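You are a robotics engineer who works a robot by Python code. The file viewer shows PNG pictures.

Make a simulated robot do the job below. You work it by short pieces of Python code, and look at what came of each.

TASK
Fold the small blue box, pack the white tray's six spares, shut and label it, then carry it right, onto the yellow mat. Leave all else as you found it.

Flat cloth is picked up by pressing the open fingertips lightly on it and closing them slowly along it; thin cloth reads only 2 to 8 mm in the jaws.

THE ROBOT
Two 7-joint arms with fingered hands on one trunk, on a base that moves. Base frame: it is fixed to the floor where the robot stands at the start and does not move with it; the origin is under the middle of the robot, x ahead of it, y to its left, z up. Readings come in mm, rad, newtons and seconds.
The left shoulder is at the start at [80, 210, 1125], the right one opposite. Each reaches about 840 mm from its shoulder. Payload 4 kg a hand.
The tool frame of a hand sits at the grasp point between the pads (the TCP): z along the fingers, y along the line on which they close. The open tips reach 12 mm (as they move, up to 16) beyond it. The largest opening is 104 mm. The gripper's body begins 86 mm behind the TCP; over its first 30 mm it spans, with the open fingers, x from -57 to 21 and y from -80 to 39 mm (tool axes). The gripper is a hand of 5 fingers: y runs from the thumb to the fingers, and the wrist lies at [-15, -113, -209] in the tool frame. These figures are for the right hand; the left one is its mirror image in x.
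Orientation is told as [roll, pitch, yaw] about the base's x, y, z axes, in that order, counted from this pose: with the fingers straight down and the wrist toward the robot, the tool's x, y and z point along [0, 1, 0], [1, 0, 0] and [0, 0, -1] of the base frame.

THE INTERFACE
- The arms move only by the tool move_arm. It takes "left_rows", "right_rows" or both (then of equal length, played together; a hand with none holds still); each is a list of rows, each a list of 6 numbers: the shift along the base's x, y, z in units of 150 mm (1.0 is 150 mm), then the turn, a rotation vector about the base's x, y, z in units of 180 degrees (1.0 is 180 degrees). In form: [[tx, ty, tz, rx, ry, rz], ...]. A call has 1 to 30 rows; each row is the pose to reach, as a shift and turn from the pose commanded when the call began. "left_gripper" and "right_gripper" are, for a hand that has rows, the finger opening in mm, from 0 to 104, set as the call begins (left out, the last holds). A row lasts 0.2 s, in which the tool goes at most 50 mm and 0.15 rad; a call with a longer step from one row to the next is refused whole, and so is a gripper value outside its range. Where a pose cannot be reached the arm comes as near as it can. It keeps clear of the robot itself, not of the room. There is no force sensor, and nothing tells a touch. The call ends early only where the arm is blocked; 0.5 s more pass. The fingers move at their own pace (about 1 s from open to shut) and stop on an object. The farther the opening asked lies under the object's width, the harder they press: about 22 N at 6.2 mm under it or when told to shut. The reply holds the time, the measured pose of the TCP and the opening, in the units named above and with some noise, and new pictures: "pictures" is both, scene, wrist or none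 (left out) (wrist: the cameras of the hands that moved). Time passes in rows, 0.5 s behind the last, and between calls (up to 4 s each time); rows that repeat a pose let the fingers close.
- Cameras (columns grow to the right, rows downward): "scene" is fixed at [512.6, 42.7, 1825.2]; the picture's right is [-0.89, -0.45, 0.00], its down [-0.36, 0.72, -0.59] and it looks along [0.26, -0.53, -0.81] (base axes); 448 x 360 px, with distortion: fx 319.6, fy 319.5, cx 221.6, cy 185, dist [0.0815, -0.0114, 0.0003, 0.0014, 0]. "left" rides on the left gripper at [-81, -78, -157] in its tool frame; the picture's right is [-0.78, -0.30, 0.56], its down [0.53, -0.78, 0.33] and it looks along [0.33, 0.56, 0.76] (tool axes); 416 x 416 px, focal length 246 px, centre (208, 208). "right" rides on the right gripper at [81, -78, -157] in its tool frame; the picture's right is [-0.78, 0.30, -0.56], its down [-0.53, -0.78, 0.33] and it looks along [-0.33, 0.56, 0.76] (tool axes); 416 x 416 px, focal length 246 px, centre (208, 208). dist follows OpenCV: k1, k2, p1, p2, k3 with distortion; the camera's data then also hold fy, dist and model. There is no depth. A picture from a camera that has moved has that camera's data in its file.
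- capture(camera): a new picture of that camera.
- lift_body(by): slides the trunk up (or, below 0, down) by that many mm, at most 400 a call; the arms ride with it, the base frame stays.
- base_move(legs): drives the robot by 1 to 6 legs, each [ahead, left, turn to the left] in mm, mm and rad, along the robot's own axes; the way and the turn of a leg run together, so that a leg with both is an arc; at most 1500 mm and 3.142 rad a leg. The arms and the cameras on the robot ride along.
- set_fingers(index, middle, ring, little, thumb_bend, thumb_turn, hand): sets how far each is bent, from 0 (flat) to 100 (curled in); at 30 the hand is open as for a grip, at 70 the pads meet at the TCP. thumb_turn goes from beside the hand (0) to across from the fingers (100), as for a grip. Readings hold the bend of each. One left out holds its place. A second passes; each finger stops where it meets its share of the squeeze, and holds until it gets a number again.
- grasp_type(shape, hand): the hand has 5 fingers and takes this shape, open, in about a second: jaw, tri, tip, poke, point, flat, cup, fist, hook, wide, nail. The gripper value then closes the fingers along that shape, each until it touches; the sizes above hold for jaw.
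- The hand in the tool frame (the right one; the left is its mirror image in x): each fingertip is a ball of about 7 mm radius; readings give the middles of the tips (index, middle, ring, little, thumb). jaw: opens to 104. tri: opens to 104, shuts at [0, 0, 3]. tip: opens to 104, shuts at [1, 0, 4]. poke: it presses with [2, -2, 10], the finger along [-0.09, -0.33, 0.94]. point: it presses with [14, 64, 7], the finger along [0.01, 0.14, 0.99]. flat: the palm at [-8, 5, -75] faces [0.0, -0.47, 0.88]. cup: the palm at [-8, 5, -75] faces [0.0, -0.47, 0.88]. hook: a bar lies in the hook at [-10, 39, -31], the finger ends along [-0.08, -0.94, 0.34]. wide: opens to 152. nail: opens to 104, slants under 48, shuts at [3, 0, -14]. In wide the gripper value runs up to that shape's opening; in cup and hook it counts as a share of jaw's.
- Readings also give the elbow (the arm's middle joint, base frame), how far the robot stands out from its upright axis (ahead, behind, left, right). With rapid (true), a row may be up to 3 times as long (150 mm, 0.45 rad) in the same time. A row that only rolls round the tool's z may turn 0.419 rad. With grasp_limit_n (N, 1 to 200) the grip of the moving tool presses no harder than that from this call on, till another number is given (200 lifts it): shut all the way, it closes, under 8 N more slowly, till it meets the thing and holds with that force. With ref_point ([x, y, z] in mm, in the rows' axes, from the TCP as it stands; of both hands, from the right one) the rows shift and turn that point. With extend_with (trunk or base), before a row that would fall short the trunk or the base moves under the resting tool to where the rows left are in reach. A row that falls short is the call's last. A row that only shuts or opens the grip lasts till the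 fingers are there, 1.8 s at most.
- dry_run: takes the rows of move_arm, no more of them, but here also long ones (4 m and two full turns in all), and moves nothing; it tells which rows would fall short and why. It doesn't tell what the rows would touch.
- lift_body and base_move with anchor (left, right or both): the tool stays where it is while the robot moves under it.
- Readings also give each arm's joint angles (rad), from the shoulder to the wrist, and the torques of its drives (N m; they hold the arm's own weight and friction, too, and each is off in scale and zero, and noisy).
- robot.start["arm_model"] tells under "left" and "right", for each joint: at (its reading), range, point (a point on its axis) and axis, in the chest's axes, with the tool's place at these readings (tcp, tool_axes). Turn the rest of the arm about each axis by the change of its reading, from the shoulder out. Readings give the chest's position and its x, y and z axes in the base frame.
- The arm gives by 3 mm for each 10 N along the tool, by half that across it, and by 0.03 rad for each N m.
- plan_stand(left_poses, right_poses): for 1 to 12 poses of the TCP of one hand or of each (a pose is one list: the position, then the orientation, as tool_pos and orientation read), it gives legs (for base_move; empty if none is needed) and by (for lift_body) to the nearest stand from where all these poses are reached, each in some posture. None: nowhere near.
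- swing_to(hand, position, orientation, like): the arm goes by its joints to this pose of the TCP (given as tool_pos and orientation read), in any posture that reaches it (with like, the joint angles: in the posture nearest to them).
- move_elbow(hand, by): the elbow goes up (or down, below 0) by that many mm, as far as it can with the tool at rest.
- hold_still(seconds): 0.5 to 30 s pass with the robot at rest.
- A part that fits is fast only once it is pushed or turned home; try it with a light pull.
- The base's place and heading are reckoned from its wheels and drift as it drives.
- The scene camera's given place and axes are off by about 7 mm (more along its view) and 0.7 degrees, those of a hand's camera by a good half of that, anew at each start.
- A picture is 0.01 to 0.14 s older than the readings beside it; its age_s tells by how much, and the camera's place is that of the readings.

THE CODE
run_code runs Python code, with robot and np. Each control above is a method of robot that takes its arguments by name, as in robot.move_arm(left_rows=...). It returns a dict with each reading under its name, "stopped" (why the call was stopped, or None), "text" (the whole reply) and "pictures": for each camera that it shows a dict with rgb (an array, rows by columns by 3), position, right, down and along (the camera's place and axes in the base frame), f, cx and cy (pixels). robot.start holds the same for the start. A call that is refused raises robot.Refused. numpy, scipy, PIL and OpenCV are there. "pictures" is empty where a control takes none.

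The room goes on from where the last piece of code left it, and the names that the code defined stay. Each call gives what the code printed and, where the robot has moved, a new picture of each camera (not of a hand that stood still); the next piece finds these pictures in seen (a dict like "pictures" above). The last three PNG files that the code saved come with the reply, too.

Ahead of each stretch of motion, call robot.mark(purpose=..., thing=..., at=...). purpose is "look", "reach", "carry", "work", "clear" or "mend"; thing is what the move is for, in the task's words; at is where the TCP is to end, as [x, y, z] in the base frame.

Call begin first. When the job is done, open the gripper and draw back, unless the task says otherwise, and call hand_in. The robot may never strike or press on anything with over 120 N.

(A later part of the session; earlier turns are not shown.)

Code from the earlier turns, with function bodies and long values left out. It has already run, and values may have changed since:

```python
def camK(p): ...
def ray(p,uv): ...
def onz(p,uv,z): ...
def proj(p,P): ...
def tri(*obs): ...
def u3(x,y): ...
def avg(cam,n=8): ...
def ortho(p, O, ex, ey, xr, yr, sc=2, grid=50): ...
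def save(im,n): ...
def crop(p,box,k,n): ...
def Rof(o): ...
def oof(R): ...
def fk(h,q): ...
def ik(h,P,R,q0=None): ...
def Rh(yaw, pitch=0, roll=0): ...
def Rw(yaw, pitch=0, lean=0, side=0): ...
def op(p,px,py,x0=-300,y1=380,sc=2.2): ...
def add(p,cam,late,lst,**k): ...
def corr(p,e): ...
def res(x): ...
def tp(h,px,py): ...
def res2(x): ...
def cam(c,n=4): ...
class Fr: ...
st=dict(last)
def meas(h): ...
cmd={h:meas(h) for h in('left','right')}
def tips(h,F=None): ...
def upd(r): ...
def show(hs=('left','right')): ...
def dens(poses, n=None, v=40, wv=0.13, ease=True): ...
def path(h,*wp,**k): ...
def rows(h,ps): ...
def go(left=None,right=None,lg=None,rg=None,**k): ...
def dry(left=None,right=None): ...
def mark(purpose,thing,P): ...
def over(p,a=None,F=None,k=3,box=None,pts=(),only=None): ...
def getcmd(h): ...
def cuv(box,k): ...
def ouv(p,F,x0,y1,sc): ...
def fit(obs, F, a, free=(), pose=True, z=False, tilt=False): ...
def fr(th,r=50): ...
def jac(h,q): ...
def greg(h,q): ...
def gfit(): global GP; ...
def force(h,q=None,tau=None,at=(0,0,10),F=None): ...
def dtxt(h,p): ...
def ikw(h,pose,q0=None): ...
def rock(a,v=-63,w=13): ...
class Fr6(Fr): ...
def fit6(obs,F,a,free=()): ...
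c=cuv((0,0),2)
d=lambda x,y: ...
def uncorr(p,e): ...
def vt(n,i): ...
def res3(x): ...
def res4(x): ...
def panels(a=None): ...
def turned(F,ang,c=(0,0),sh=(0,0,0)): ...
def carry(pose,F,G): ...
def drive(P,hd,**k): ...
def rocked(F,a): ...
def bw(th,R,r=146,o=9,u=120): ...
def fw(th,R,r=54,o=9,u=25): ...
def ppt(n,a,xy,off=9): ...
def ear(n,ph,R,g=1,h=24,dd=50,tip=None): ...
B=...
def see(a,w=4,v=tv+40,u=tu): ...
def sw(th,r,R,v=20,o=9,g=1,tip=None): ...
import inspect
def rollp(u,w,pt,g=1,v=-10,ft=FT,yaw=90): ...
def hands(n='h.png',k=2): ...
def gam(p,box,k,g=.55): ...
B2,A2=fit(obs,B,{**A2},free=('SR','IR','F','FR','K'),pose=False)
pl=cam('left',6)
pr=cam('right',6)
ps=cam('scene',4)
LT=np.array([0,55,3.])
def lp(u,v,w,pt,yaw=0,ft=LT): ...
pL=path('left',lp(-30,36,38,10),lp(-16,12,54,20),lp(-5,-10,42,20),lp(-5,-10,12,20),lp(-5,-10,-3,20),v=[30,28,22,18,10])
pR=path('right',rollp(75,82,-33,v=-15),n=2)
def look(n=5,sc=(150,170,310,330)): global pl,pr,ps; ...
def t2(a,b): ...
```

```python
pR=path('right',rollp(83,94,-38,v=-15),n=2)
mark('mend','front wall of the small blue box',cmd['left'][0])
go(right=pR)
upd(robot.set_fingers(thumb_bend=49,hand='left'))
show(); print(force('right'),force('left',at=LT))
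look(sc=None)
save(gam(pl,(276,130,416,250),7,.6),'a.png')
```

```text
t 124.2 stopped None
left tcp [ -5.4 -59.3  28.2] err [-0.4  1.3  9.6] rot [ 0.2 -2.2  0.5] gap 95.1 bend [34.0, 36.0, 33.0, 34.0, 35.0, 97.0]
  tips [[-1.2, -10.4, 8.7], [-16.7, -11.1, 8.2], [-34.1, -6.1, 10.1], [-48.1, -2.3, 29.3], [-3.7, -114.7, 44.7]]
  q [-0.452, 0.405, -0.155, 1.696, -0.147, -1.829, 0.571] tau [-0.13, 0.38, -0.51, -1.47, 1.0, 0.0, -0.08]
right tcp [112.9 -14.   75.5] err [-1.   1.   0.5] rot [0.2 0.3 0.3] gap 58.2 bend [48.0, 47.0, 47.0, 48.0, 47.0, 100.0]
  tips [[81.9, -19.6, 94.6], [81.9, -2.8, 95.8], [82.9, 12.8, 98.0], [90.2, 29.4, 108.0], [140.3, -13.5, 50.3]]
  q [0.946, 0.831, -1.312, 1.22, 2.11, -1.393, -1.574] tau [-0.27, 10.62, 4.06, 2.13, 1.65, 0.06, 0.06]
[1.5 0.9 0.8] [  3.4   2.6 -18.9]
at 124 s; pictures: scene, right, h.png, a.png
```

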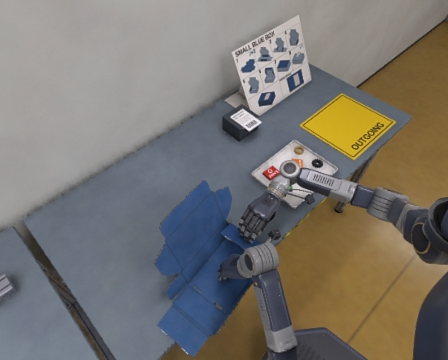

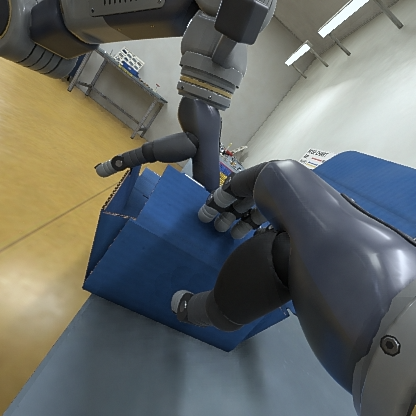

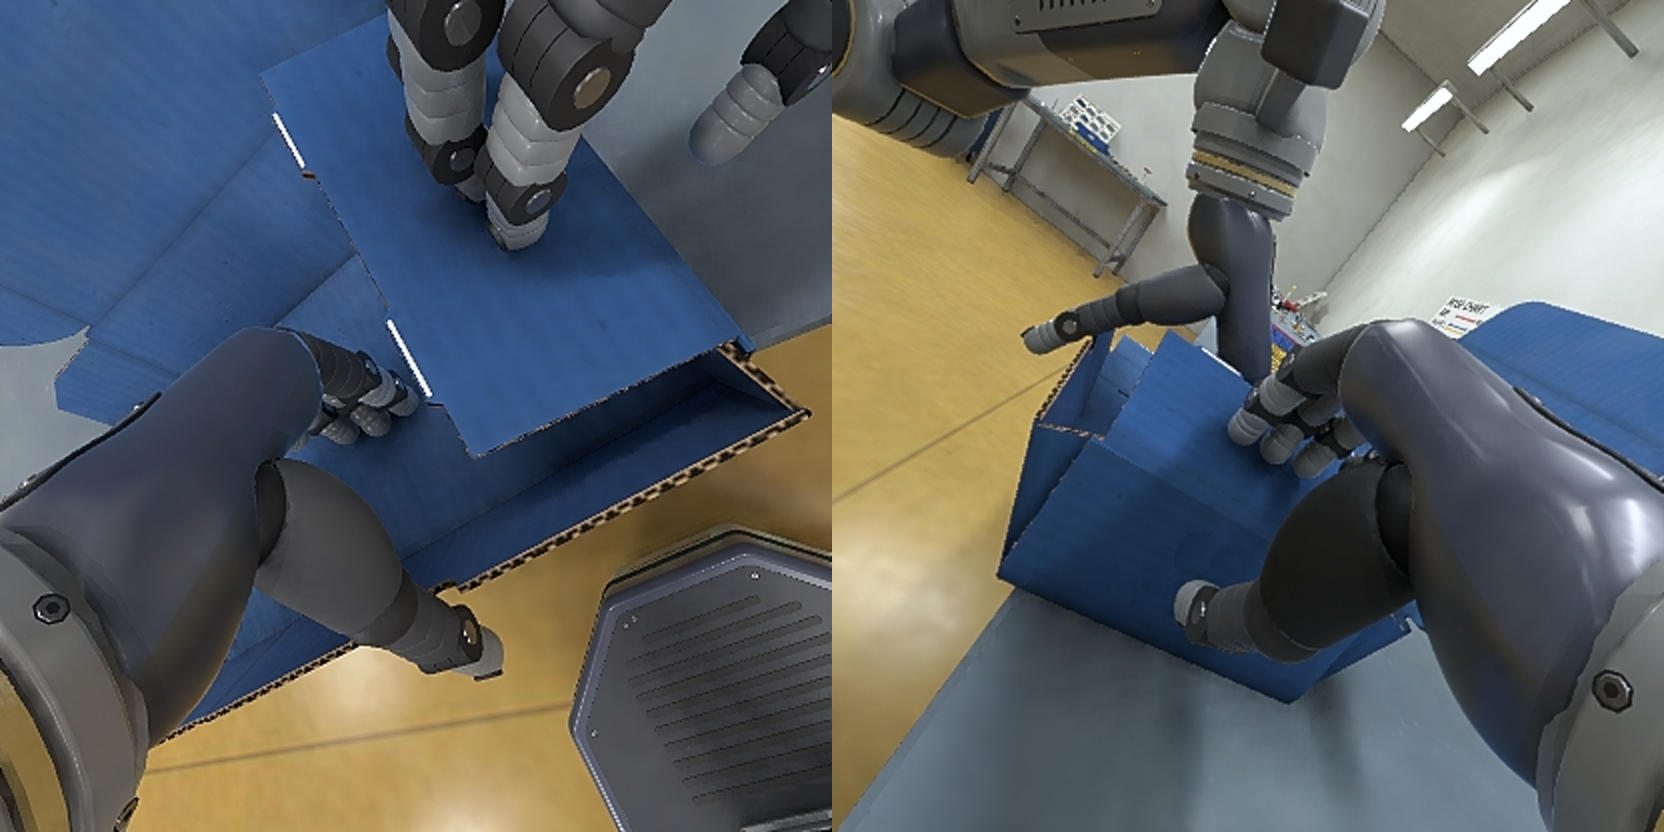

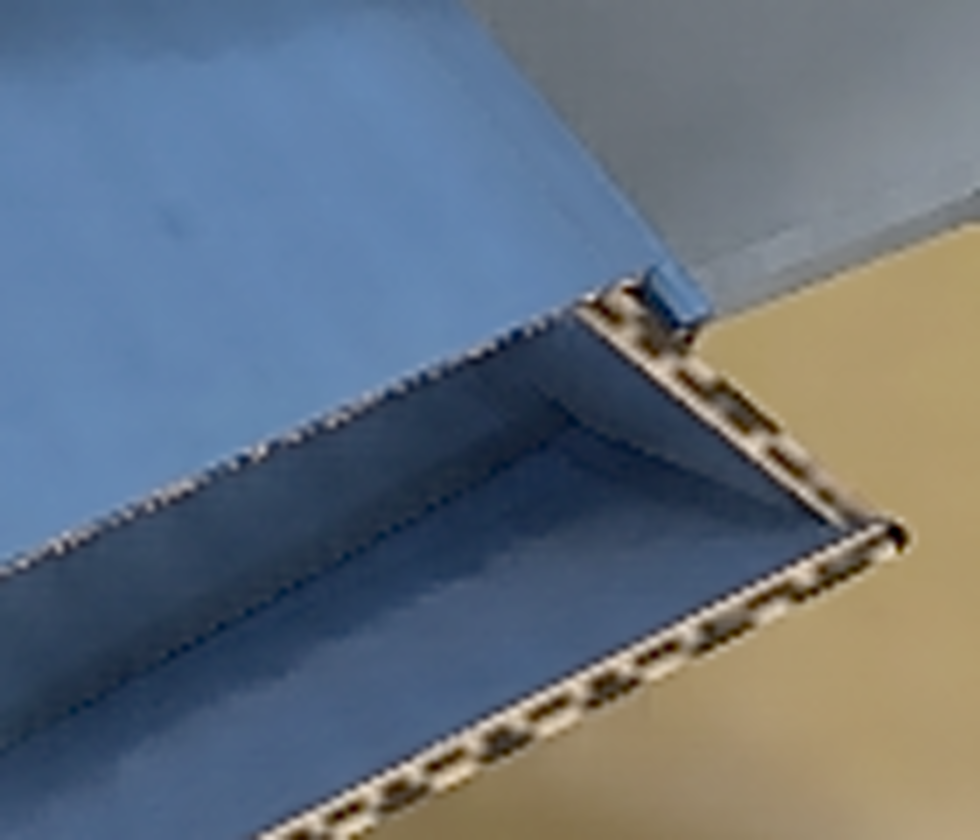

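```python
print(st['text'])
for nm,a,b in[('Fcorner',(810,413),(1033,424)),('SRcorner',(754,350),(1089,438)),('IRcorner',(474,457),(1169,328))]:
    X,r=t2(a,b); print(nm,B.loc(X).round(1), r)
save(gam(pr,(85,125,185,215),10,.7),'b.png')
save(gam(pl,(160,260,260,350),10,.7),'a.png')
```

```text
time_s: 124.2
left_tool_pos: [605.6, -301.5, 849.5]
left_orientation: [0.012, 0.312, -0.185]
left_finger_gap: 95.1
left_shape: fingers
left_bend: [34.0, 36.0, 33.0, 34.0, 35.0, 97.0]
left_fingertips: [[-4.8, 52.5, 3.5], [10.7, 52.1, 4.3], [28.1, 56.5, 1.1], [42.3, 54.4, -18.2], [-1.0, -57.8, 1.3]]
left_joint angles: [-0.452, 0.405, -0.155, 1.696, -0.147, -1.829, 0.571]
left_joint torques: [-0.13, 0.38, -0.51, -1.47, 1.0, 0.0, -0.08]
left_elbow: [405.0, -93.3, 917.9]
right_tool_pos: [626.9, -426.3, 896.8]
right_orientation: [0.007, -0.665, 1.374]
right_finger_gap: 58.2
right_shape: jaw
right_bend: [48.0, 47.0, 47.0, 48.0, 47.0, 100.0]
right_fingertips: [[5.6, 36.1, 4.1], [-11.2, 36.9, 3.1], [-26.8, 37.4, 0.6], [-43.3, 37.8, -11.9], [-0.5, -37.1, 2.9]]
right_joint angles: [0.946, 0.831, -1.312, 1.22, 2.11, -1.393, -1.574]
right_joint torques: [-0.27, 10.62, 4.06, 2.13, 1.65, 0.06, 0.06]
right_elbow: [297.7, -650.3, 993.0]
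trunk travel left (down, up): [-575.0, 265.0]
robot x, y, heading: [197.7, -219.8, -0.216]
stands out: [526.0, 270.0, 295.0, 471.0]
chest position: [197.0, -221.5, 1199.0]
chest axes: [[0.9767, -0.2147, 0.0007], [0.2147, 0.9767, 0.0007], [-0.0008, -0.0005, 1.0]]
Fcorner [113.6 -93.2  62.9] [0.7, 0.7]
SRcorner [111.6 -74.8  67.8] [1.0, 1.0]
IRcorner [ 48.3 -67.7 103.1] [1.0, 1.0]
at 124 s; pictures: b.png, a.png
```

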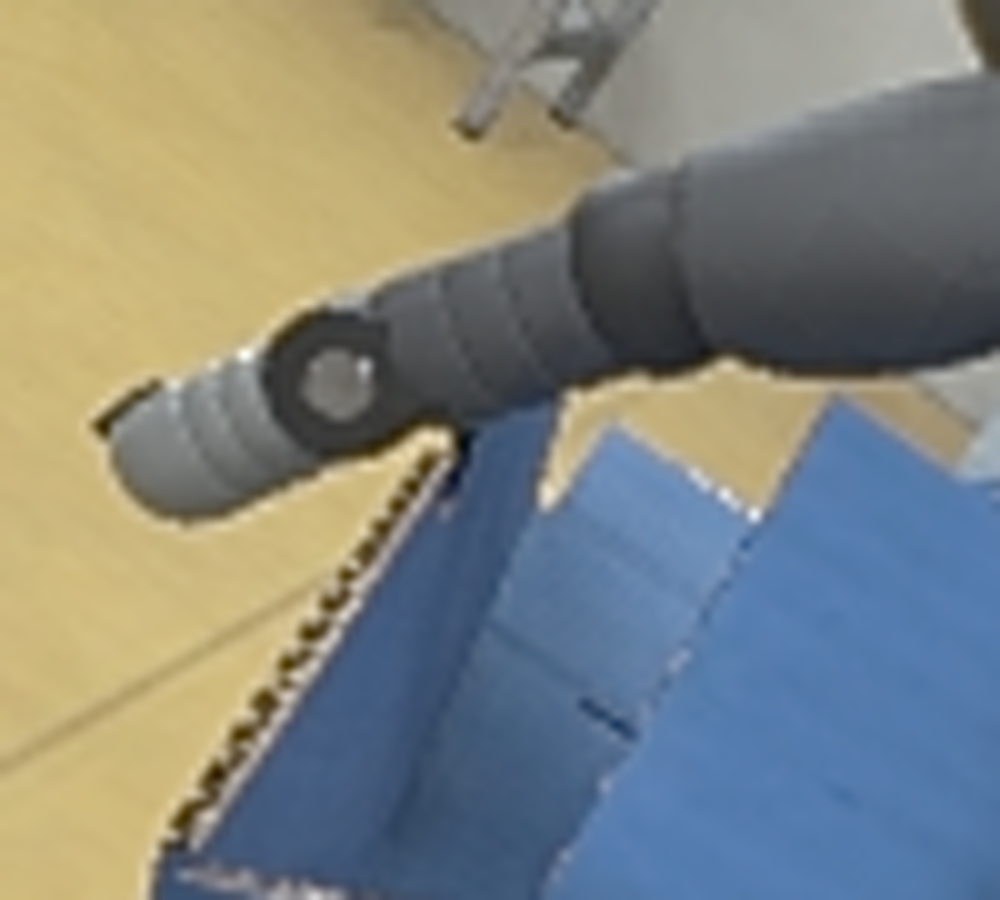

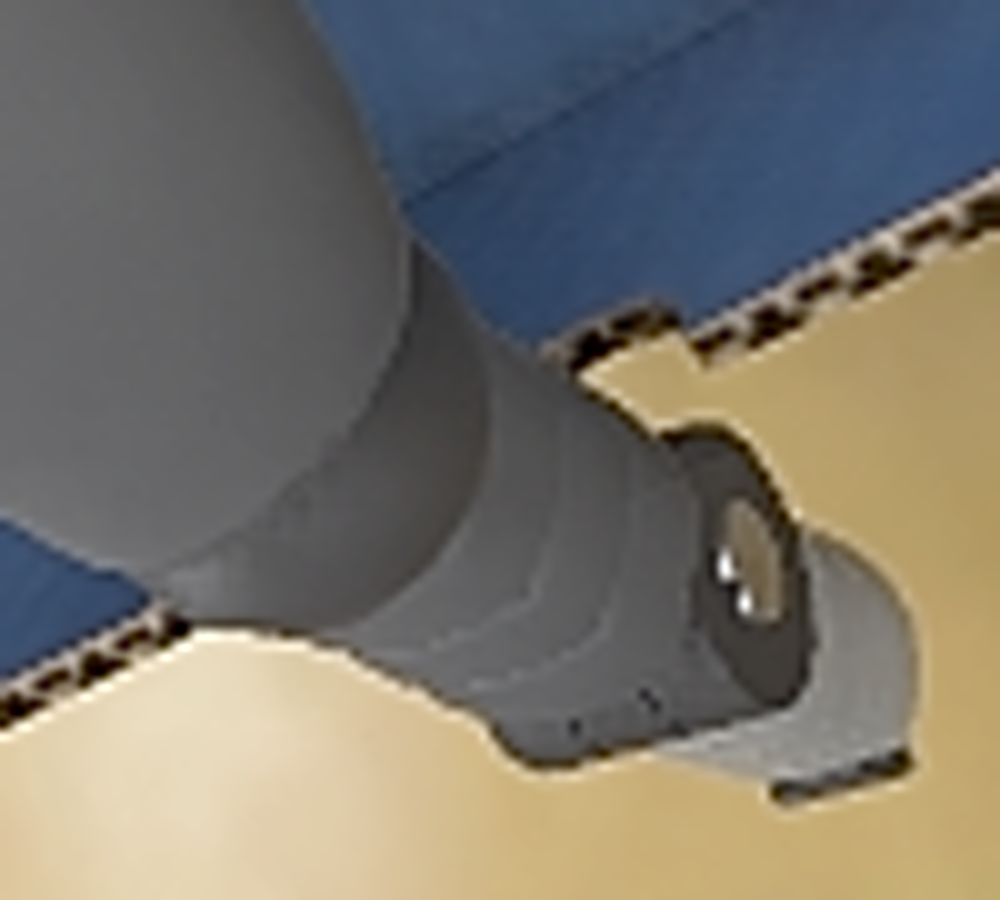

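```python
pL=path('left',lp(-5,-10,-3,14,ft=np.array([0,46,3.])),n=2)
mark('mend','front wall of the small blue box',pL[-1][0])
go(left=pL,lg=78)
show(); print(force('right'),force('left',at=LT))
look(sc=None)
save(gam(pl,(276,130,416,250),7,.6),'a.png')
```

```text
t 125.1 stopped None
left tcp [ -3.7 -50.4  24. ] err [ 1.3  3.5 13. ] rot [-0.2 -2.   0.6] gap 78.1 bend [41.0, 42.0, 42.0, 42.0, 40.0, 99.0]
  tips [[0.1, -8.1, 10.0], [-15.1, -8.9, 11.1], [-30.6, -8.3, 14.0], [-46.2, -3.6, 27.2], [-2.3, -88.0, 27.5]]
  q [-0.454, 0.344, -0.178, 1.733, -0.208, -1.719, 0.592] tau [-0.25, -0.84, -0.46, -2.61, 1.22, -1.42, -0.28]
right tcp [115.2 -14.3  76.6] err [1.3 0.7 1.6] rot [0.  0.3 0.1] gap 58.1 bend [48.0, 48.0, 47.0, 48.0, 47.0, 100.0]
  tips [[84.2, -19.9, 95.6], [84.7, -3.7, 95.5], [85.3, 12.5, 99.0], [92.6, 29.1, 109.0], [142.6, -13.9, 51.5]]
  q [0.946, 0.831, -1.311, 1.218, 2.11, -1.393, -1.574] tau [-0.22, 10.29, 3.48, 2.16, 1.51, -0.06, 0.11]
[ 1.2  0.2 -0. ] [  1.2  -1.2 -19.1]
at 125 s; pictures: scene, left, h.png, a.png
```

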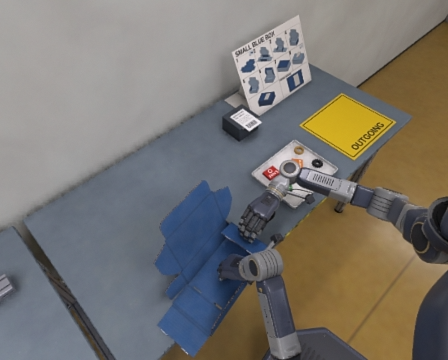

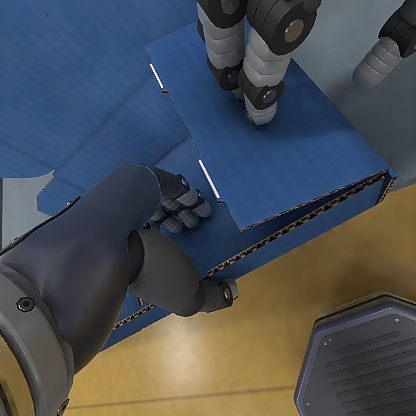

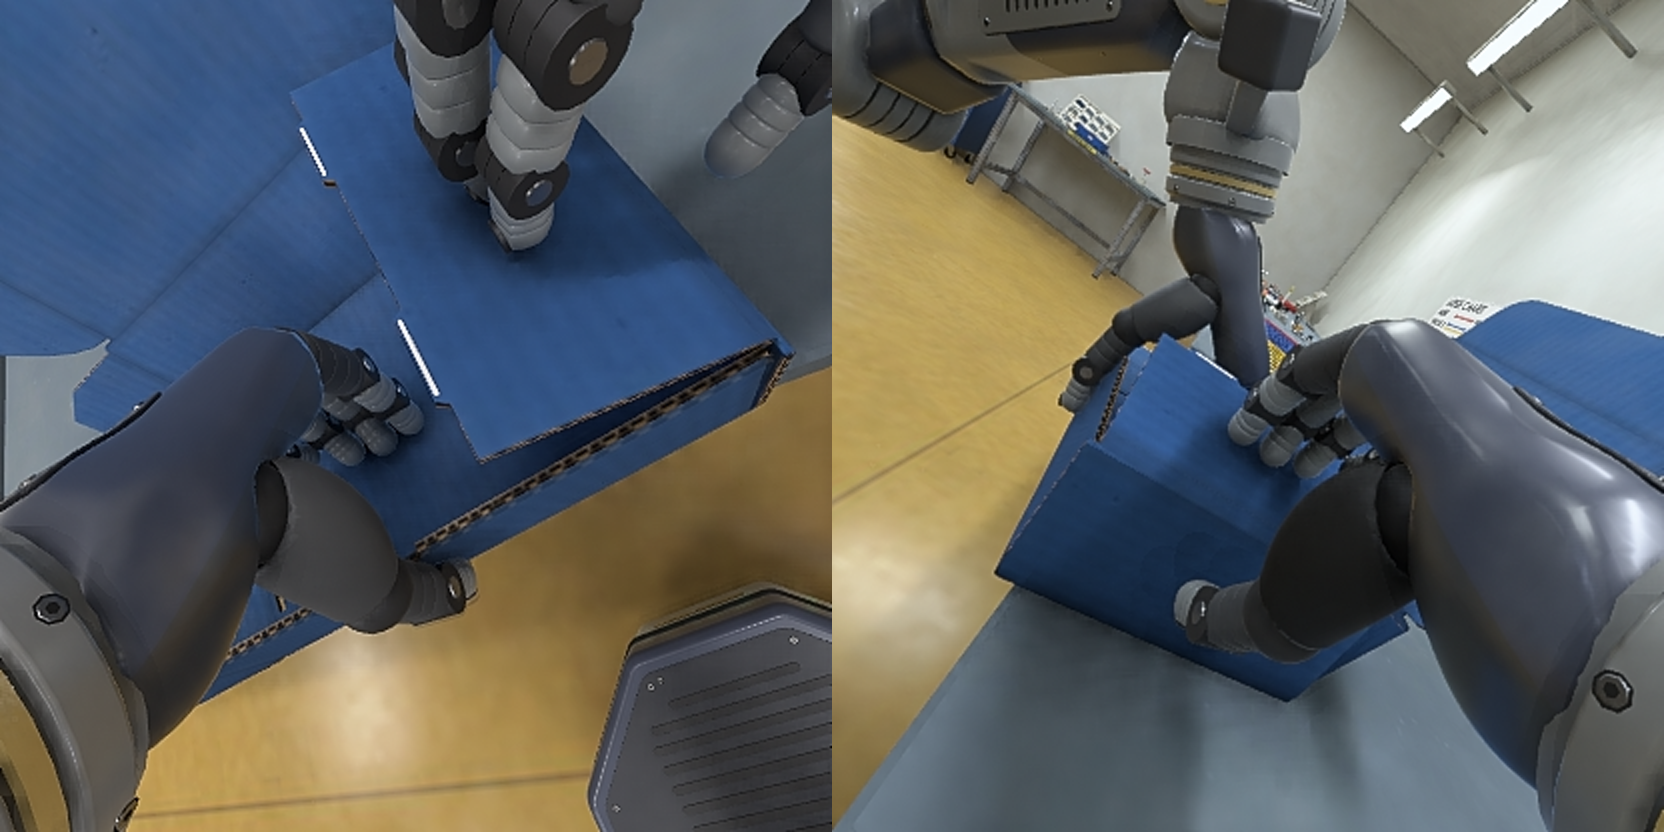

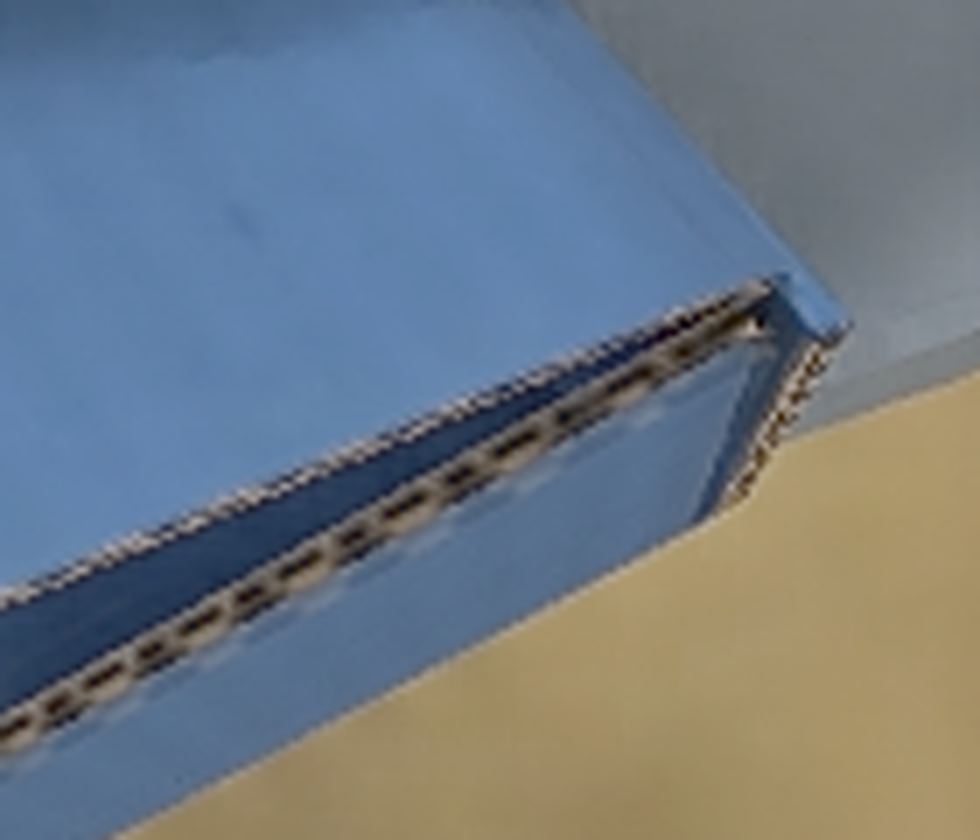

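```python
for nm,a,b in[('Fcorner',(770,353),(1099,441)),('SRcorner',(794,354),(1085,441)),('IRcorner',(484,460),(1164,334)),('basecorner',(757,407),(996,572))]:
    X,r=t2(a,b); print(nm,B.loc(X).round(1), r)
for uv in[(770,353),(600,447),(420,546),(240,647)]:
    o,v=ray(pl,c(*uv)); t=(B.O[2]+66-o[2])/v[2]; print(B.loc(o+t*v).round(1))
for uv in[(757,407),(600,492),(480,555),(205,702)]:
    o,v=ray(pl,c(*uv)); t=(B.O[2]-1.5-o[2])/v[2]; print(B.loc(o+t*v).round(1))
```

```text
Fcorner [111.4 -71.8  68.5] [0.4, 0.4]
SRcorner [114.8 -75.3  67.7] [1.2, 1.2]
IRcorner [ 50.9 -68.2 100.2] [0.8, 0.8]
basecorner [114.7 -74.3   0.3] [0.9, 0.9]
[112. -71.  66.]
[ 69.6 -70.9  66. ]
[ 10.9 -70.5  66. ]
[-70.6 -70.6  66. ]
[115.  -73.2  -1.5]
[ 55.5 -74.   -1.5]
[ -0.1 -74.1  -1.5]
[-183.4  -75.5   -1.5]
at 125 s; pictures: none, as the robot has not moved
```

```python
P_,R_=cmd['left']
pL=path('left',(P_-B.ev*2,R_),n=2)
pR=path('right',rollp(78,88,-35,v=-10),rollp(75,78,-32,v=-10),n=4)
mark('work','right side wall of the small blue box',pR[-1][0])
go(left=pL,right=pR,lg=86)
show(); print(force('right'),force('left',at=LT))
look(sc=None)
save(gam(pl,(276,130,416,250),7,.6),'a.png')
```

```text
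t 126.6 stopped None
left tcp [ -4.2 -54.8  23.9] err [ 0.8  1.1 12.9] rot [-0.  -2.3  0.6] gap 87.9 bend [38.0, 37.0, 37.0, 38.0, 36.0, 98.0]
  tips [[0.1, -8.9, 9.4], [-16.3, -7.1, 10.0], [-31.7, -5.2, 13.7], [-46.9, -3.1, 29.9], [-3.8, -105.8, 32.1]]
  q [-0.457, 0.333, -0.182, 1.744, -0.213, -1.721, 0.599] tau [-0.41, -0.42, -0.22, -2.31, 0.97, -0.45, -0.08]
right tcp [111.9 -10.4  72.4] err [ 4.3 -0.4 10.1] rot [ 1.2 -0.5  0.1] gap 58.8 bend [47.0, 48.0, 47.0, 48.0, 47.0, 100.0]
  tips [[79.5, -16.1, 88.7], [80.6, -0.5, 89.8], [80.3, 16.3, 92.5], [86.8, 32.7, 103.3], [141.4, -9.7, 49.7]]
  q [0.923, 0.864, -1.325, 1.244, 2.053, -1.349, -1.527] tau [-2.3, 6.67, -2.12, 0.19, -1.95, 0.5, -0.05]
[ -5.3   1.7 -18.7] [  2.5   2.9 -19.6]
at 127 s; pictures: scene, right, left, h.png, a.png
```

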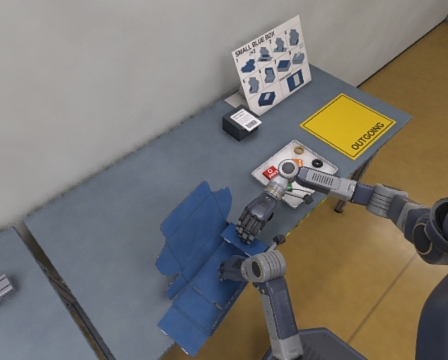

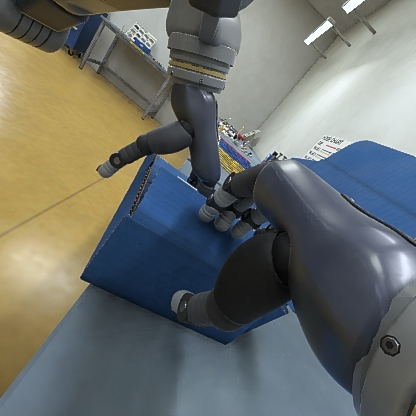

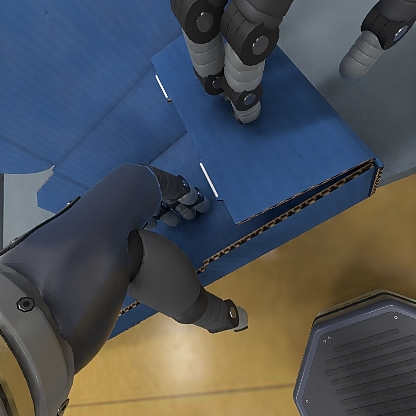

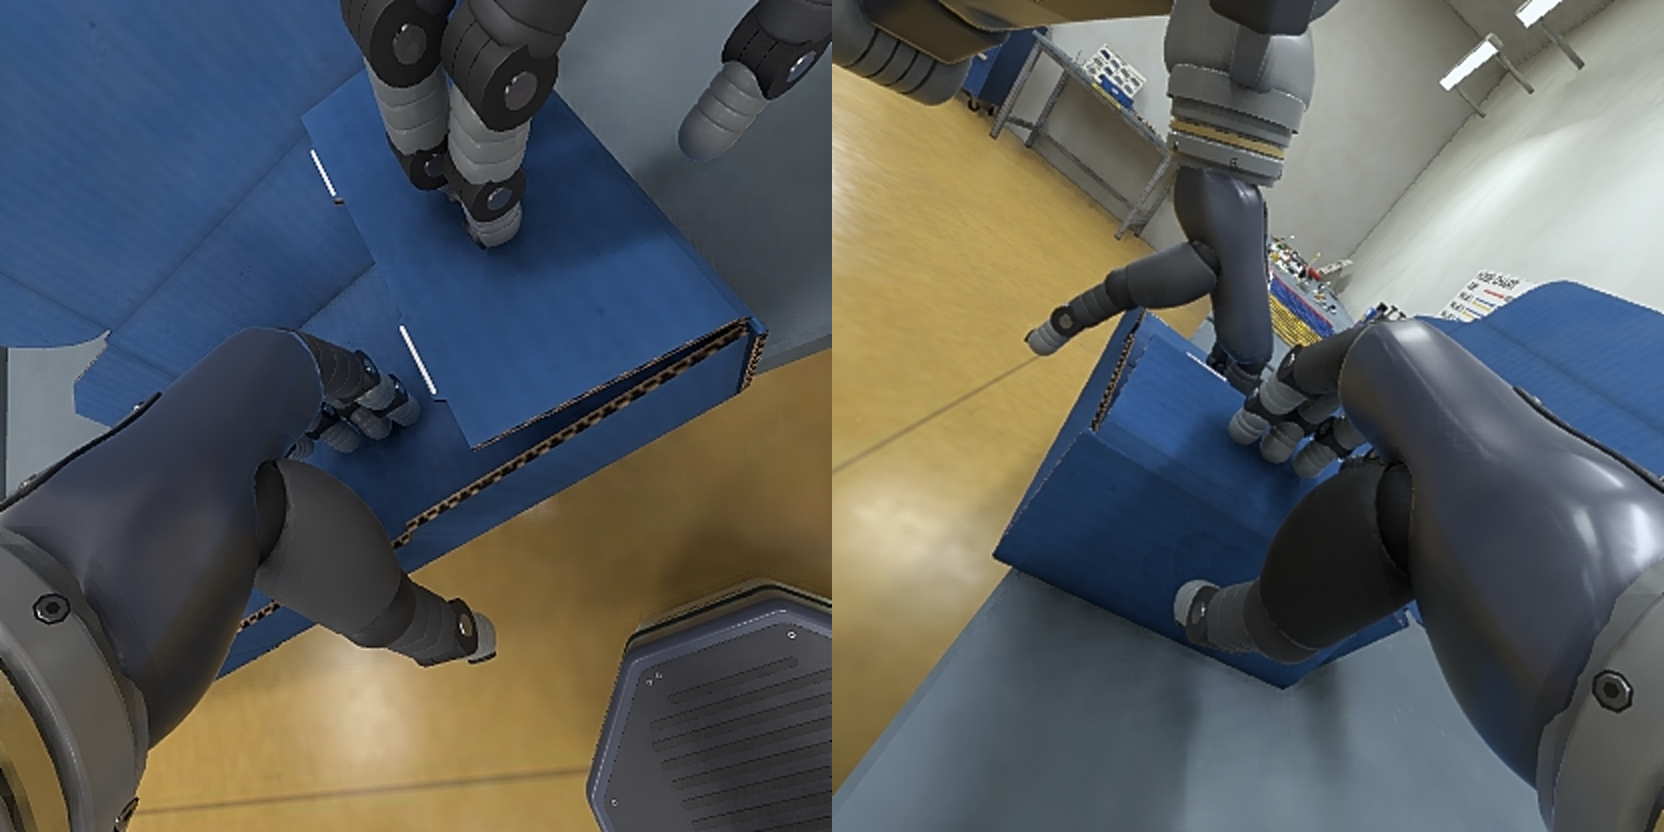

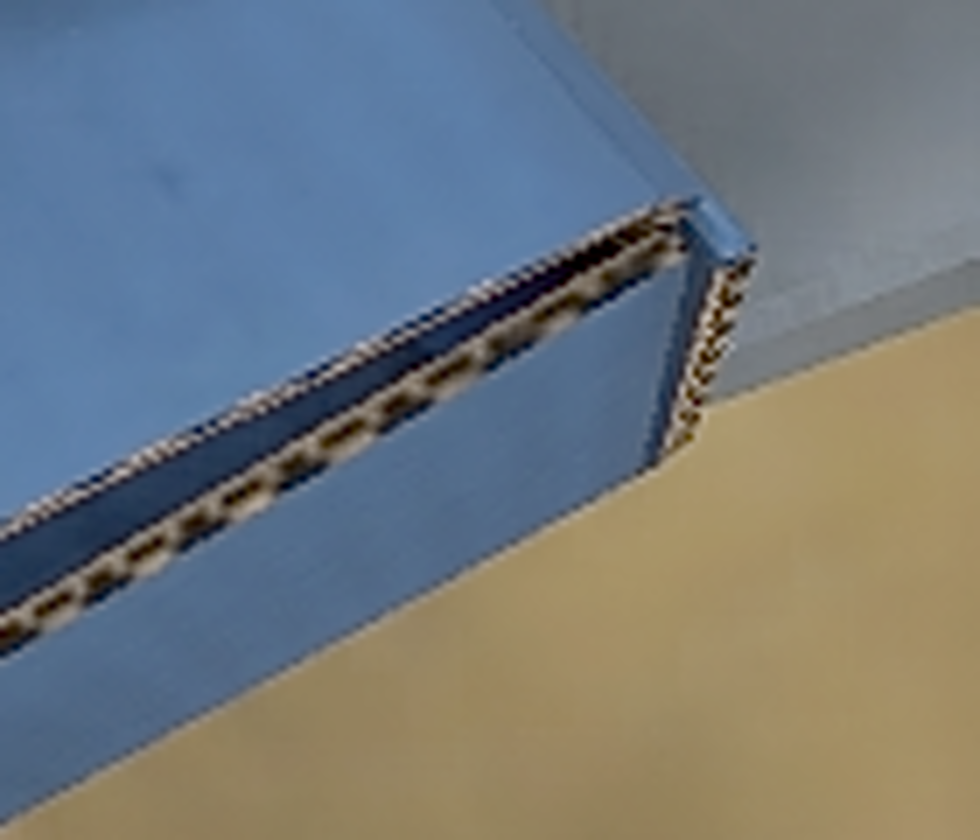

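```python
pl=cam('left',12);pr=cam('right',12)
save(gam(pl,(336,140,396,200),16,.7),'a.png')
save(gam(pr,(110,170,170,230),16,.6),'b.png')
for nm,a,b in[('IRcorner',(474,448),(1152,335)),('SRcorner',(768,331),(1087,430))]:
    X,r=t2(a,b); print(nm,B.loc(X).round(1), r)
for uv in[(745,325),(600,412),(410,527),(245,626)]: print(B.loc(onz(pl,c(*uv),B.O[2]+67)).round(1))
for uv in[(740,392),(600,468),(420,567),(220,678)]: print(B.loc(onz(pl,c(*uv),B.O[2]-1.5)).round(1))
```

```text
IRcorner [ 46.  -67.8  86.3] [1.8, 1.8]
SRcorner [114.3 -73.9  67.7] [0.8, 0.8]
[111.8 -69.1  67. ]
[ 74.4 -69.5  67. ]
[ 10.5 -70.4  67. ]
[-65.7 -71.3  67. ]
[113.8 -72.3  -1.5]
[ 60.  -72.3  -1.5]
[-29.3 -72.8  -1.5]
[-169.8  -74.    -1.5]
at 127 s; pictures: a.png, b.png
```

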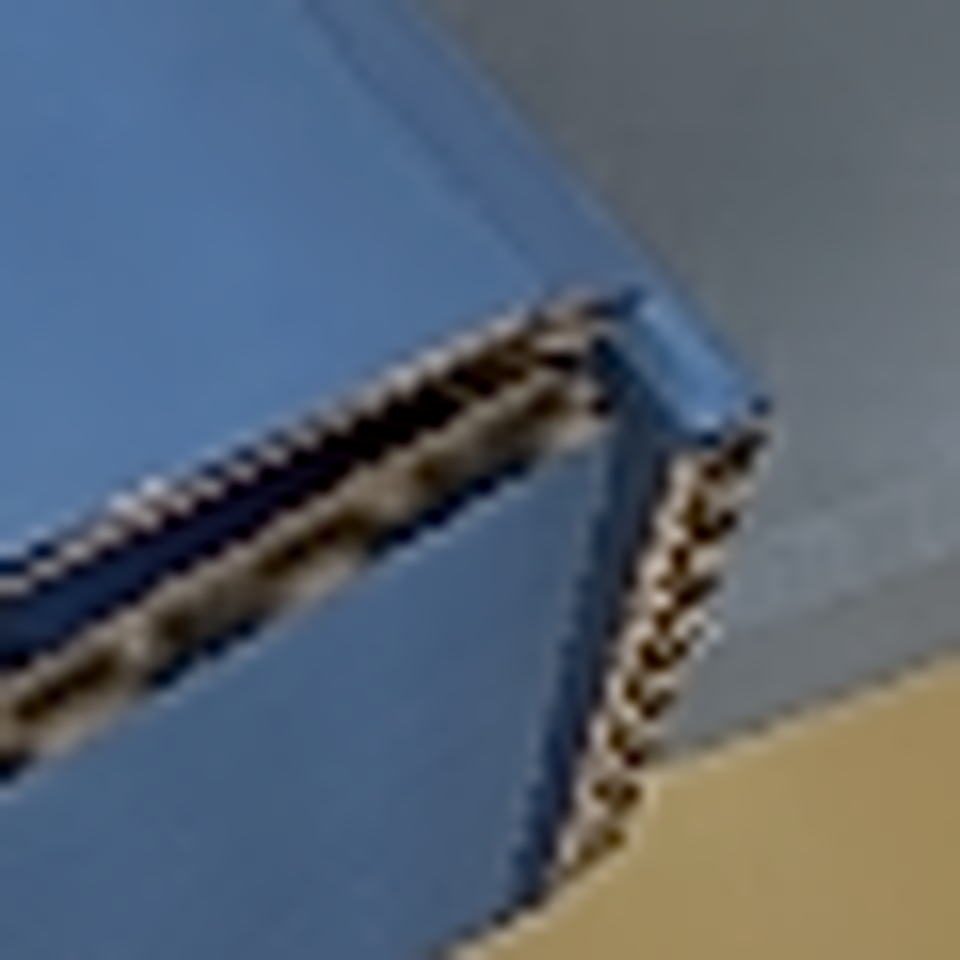

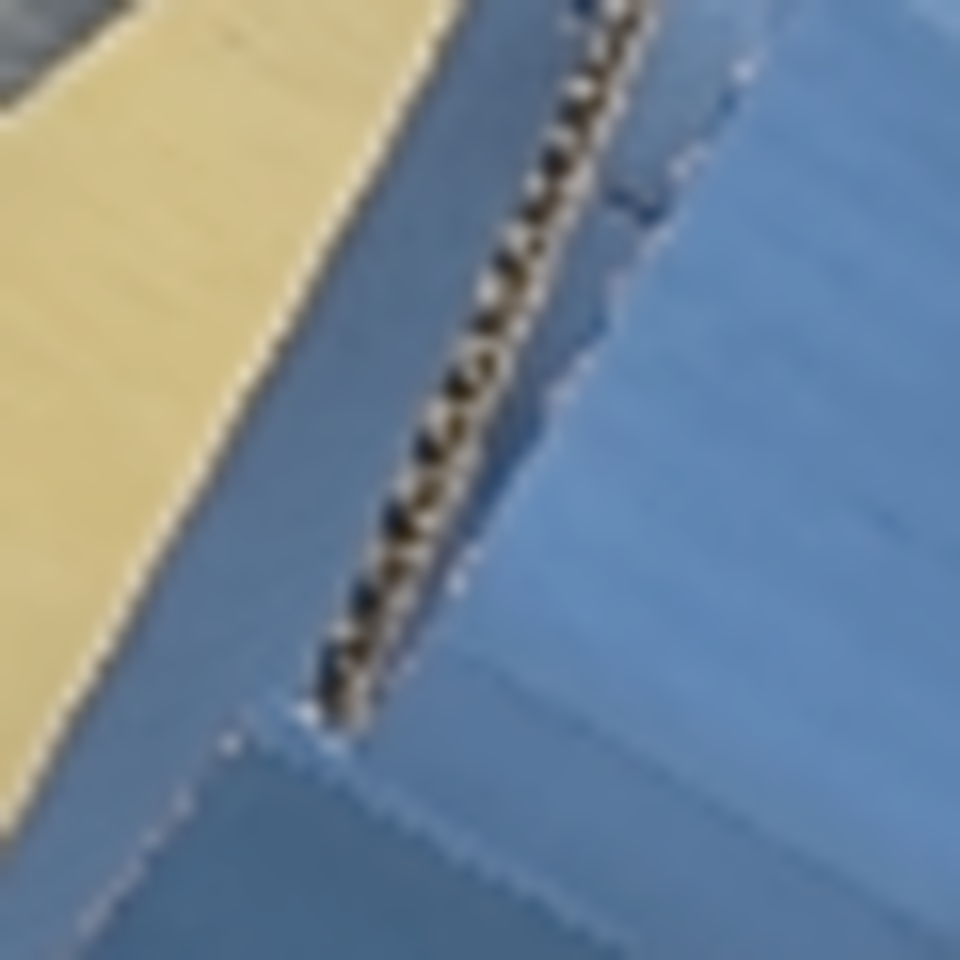

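```python
L60=np.array([0,37,3.5])
P_,R_=cmd['left']
pL=path('left',(P_+np.array([0,0,75]),R_),lp(-15,70,215,-8,ft=L60),lp(-10,130,280,-20,ft=L60),lp(-10,172,276,-20,ft=L60),lp(-10,174,234,-20,ft=L60),v=[34,46,40,30,24])
print(len(pL),dtxt('left',pL))
for p_ in pL: print(B.loc(p_[0]+p_[1]@[0,50,3]).round(0),B.loc(p_[0]+p_[1]@[0,-50,2]).round(0),B.loc(p_[0]+p_[1]@[0,60,-50]).round(0),B.loc(p_[0]+p_[1]@[-81,-78,-157]).round(0))
obs=[(ps,'LF',3,None)]
save(over(ps,{**A2,'K':72,'F':91,'SR':90,'IR':72,'FR':90},k=4,box=(130,160,320,360)),'s.png')
```

```text
12 every row is in reach
[-5. -8. 26.] [  -5. -105.   51.] [-5. 14. 75.] [ 76. -94. 212.]
[-5. -8. 57.] [  -5. -105.   82.] [ -5.  14. 106.] [ 76. -94. 243.]
[-5. -4. 92.] [  -5. -102.  112.] [ -5.  16. 143.] [  76. -100.  273.]
[ -8.  18. 133.] [ -8. -82. 143.] [ -8.  32. 185.] [ 73. -96. 303.]
[-12.  48. 174.] [-12. -52. 173.] [-12.  57. 227.] [ 69. -83. 331.]
[-15.  78. 211.] [-15. -21. 200.] [-15.  82. 265.] [ 66. -68. 355.]
[-14. 103. 247.] [-14.   5. 227.] [-14. 102. 301.] [ 67. -56. 376.]
[-11. 129. 278.] [-11.  33. 249.] [-11. 123. 332.] [ 70. -41. 393.]
[-10. 158. 284.] [-10.  64. 251.] [-10. 149. 338.] [ 71. -17. 391.]
[-10. 184. 281.] [-10.  89. 248.] [-10. 175. 334.] [ 71.   9. 388.]
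[-10. 186. 267.] [-10.  91. 234.] [-10. 177. 321.] [ 71.  11. 374.]
[-10. 186. 239.] [-10.  92. 206.] [-10. 177. 292.] [ 71.  11. 345.]
at 127 s; pictures: scene, s.png
```

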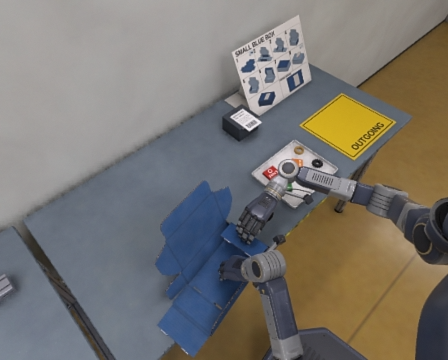

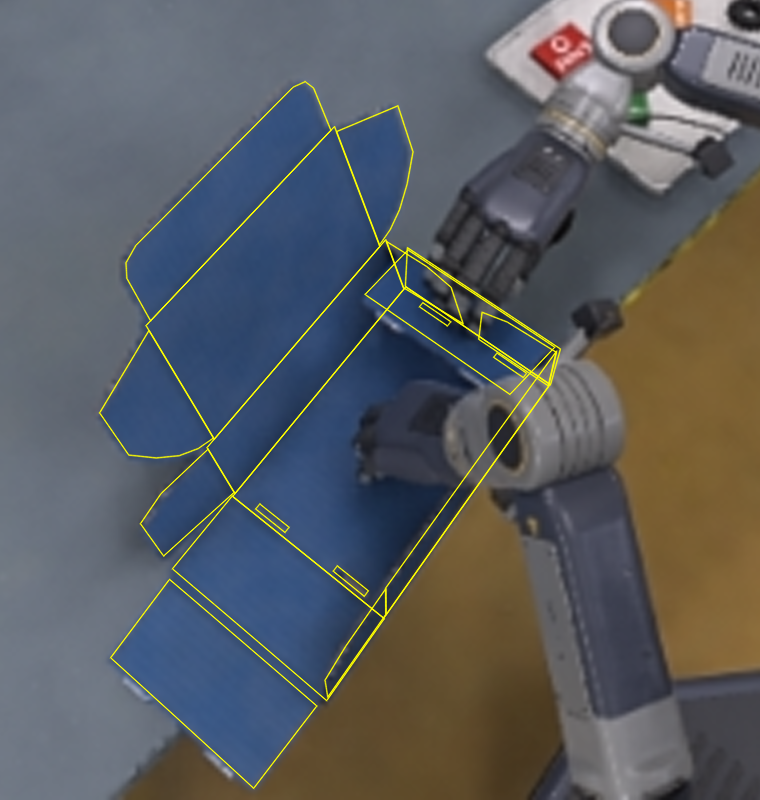

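```python
L86=np.array([0,50,3.])
pL=path('left',(P_+np.array([0,0,75]),R_),lp(-15,78,215,-8,ft=L86),lp(-10,136,282,-20,ft=L86),lp(-10,176,278,-20,ft=L86),lp(-10,178,234,-20,ft=L86),v=[34,46,40,30,24])
print(len(pL),dtxt('left',pL))
mark('reach','lid of the small blue box',pL[-1][0])
go(left=pL)
show(); print(force('right'))
look()
```

```text
12 every row is in reach
t 129.5 stopped None
left tcp [ -9.9 128.2 223.5] err [ 0.1 -1.8  3.8] rot [0.7 0.3 0.4] gap 87.6 bend [36.0, 37.0, 37.0, 37.0, 36.0, 98.0]
  tips [[-4.6, 177.3, 237.1], [-21.1, 178.1, 236.6], [-36.9, 176.1, 240.9], [-52.2, 170.3, 256.2], [-10.0, 80.4, 203.9]]
  q [-0.326, 0.792, -0.223, 1.599, -0.328, -1.51, 0.445] tau [-0.39, 10.08, 0.03, 4.2, -0.3, 0.53, 0.01]
right tcp [110.   -7.9  70.9] err [2.4 2.1 8.6] rot [ 1.5 -0.5  0.3] gap 58.6 bend [48.0, 47.0, 47.0, 48.0, 47.0, 100.0]
  tips [[77.7, -13.7, 87.4], [76.8, 3.4, 88.1], [78.4, 18.7, 91.2], [84.9, 35.1, 101.9], [139.3, -7.2, 48.0]]
  q [0.923, 0.86, -1.325, 1.25, 2.053, -1.351, -1.529] tau [-1.53, 7.84, -2.01, -0.31, -2.87, 0.73, 0.01]
[ -2.8   2.5 -20.8]
at 129 s; pictures: scene, left, h.png, s.png
```

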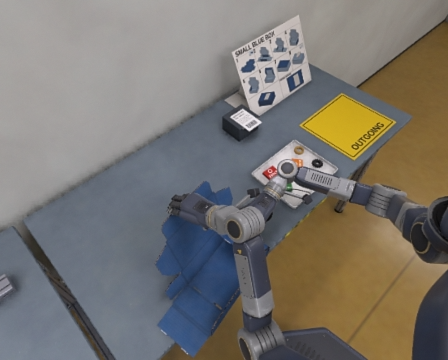

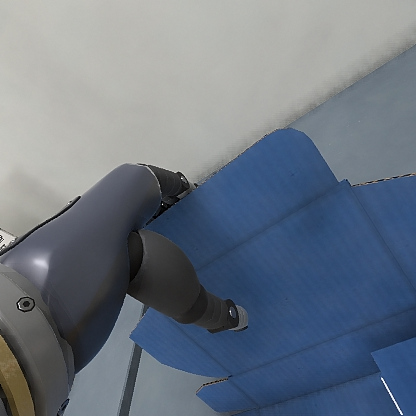

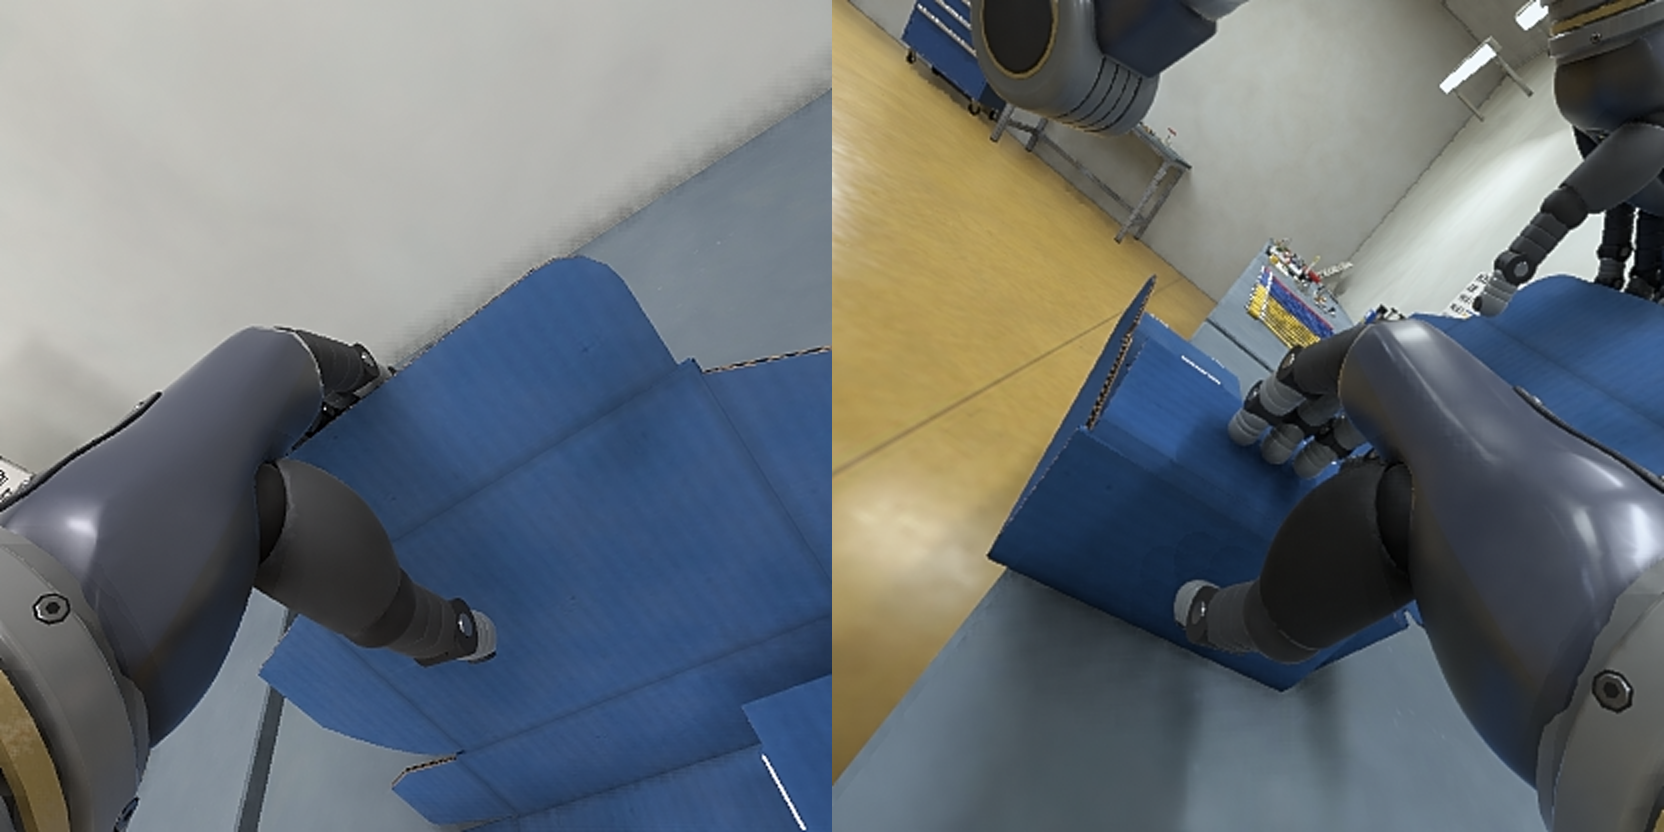

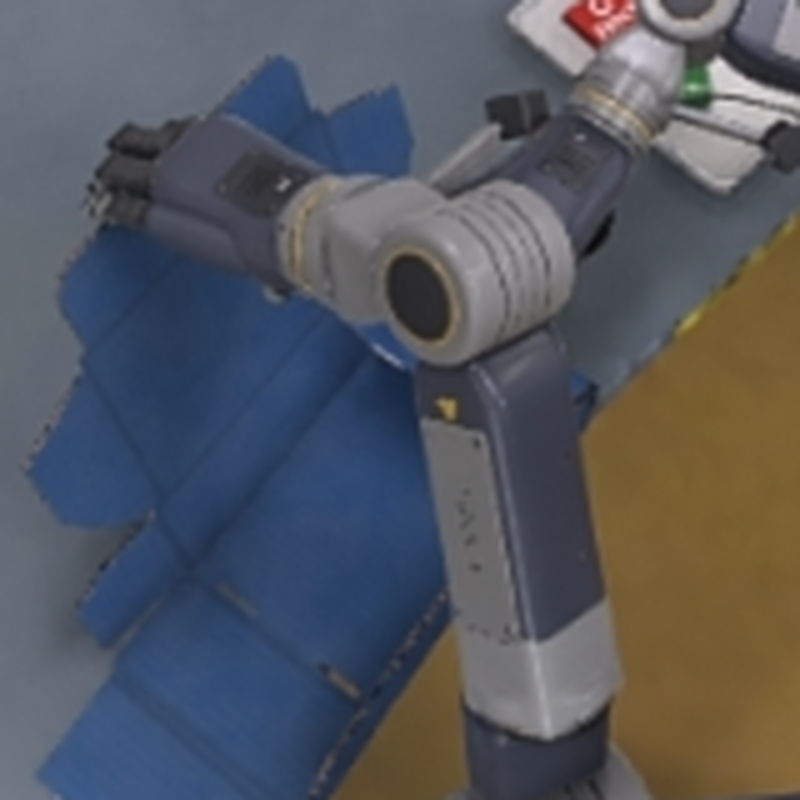

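```python
pL=path('left',lp(-10,120,243,-17,ft=L86),lp(-10,52,238,-12,ft=L86),v=20)
pR=path('right',rollp(76,91,-34,v=-10),n=2)
print(len(pL),dtxt('left',pL))
mark('mend','back wall of the small blue box',pL[-1][0])
go(left=pL,right=pR)
show(); print(force('right'))
look()
```

```text
7 every row is in reach
t 131.5 stopped None
left tcp [ -9.6   2.2 230. ] err [ 0.4 -0.2 -0.5] rot [0.6 0.1 0.5] gap 87.2 bend [37.0, 37.0, 37.0, 40.0, 36.0, 98.0]
  tips [[-4.5, 51.9, 235.9], [-21.0, 53.4, 236.2], [-36.8, 52.0, 240.7], [-51.6, 46.7, 254.5], [-9.5, -47.8, 217.2]]
  q [-0.442, 0.733, -0.258, 1.941, -0.386, -1.95, 0.443] tau [-0.5, 9.29, -0.08, 2.5, 0.04, 0.7, -0.03]
right tcp [109.2  -8.7  73.7] err [ 1.2  1.3 -0.5] rot [-0.1  0.7  0.5] gap 58.5 bend [48.0, 47.0, 47.0, 48.0, 47.0, 100.0]
  tips [[77.0, -14.4, 90.5], [76.1, 2.7, 90.9], [77.6, 18.1, 93.7], [84.1, 34.8, 104.1], [138.5, -8.2, 50.7]]
  q [0.925, 0.86, -1.318, 1.255, 2.056, -1.36, -1.511] tau [0.02, 11.12, 4.43, 1.7, 1.46, 0.07, 0.06]
[2.7 0.8 1. ]
at 132 s; pictures: scene, left, h.png, s.png
```

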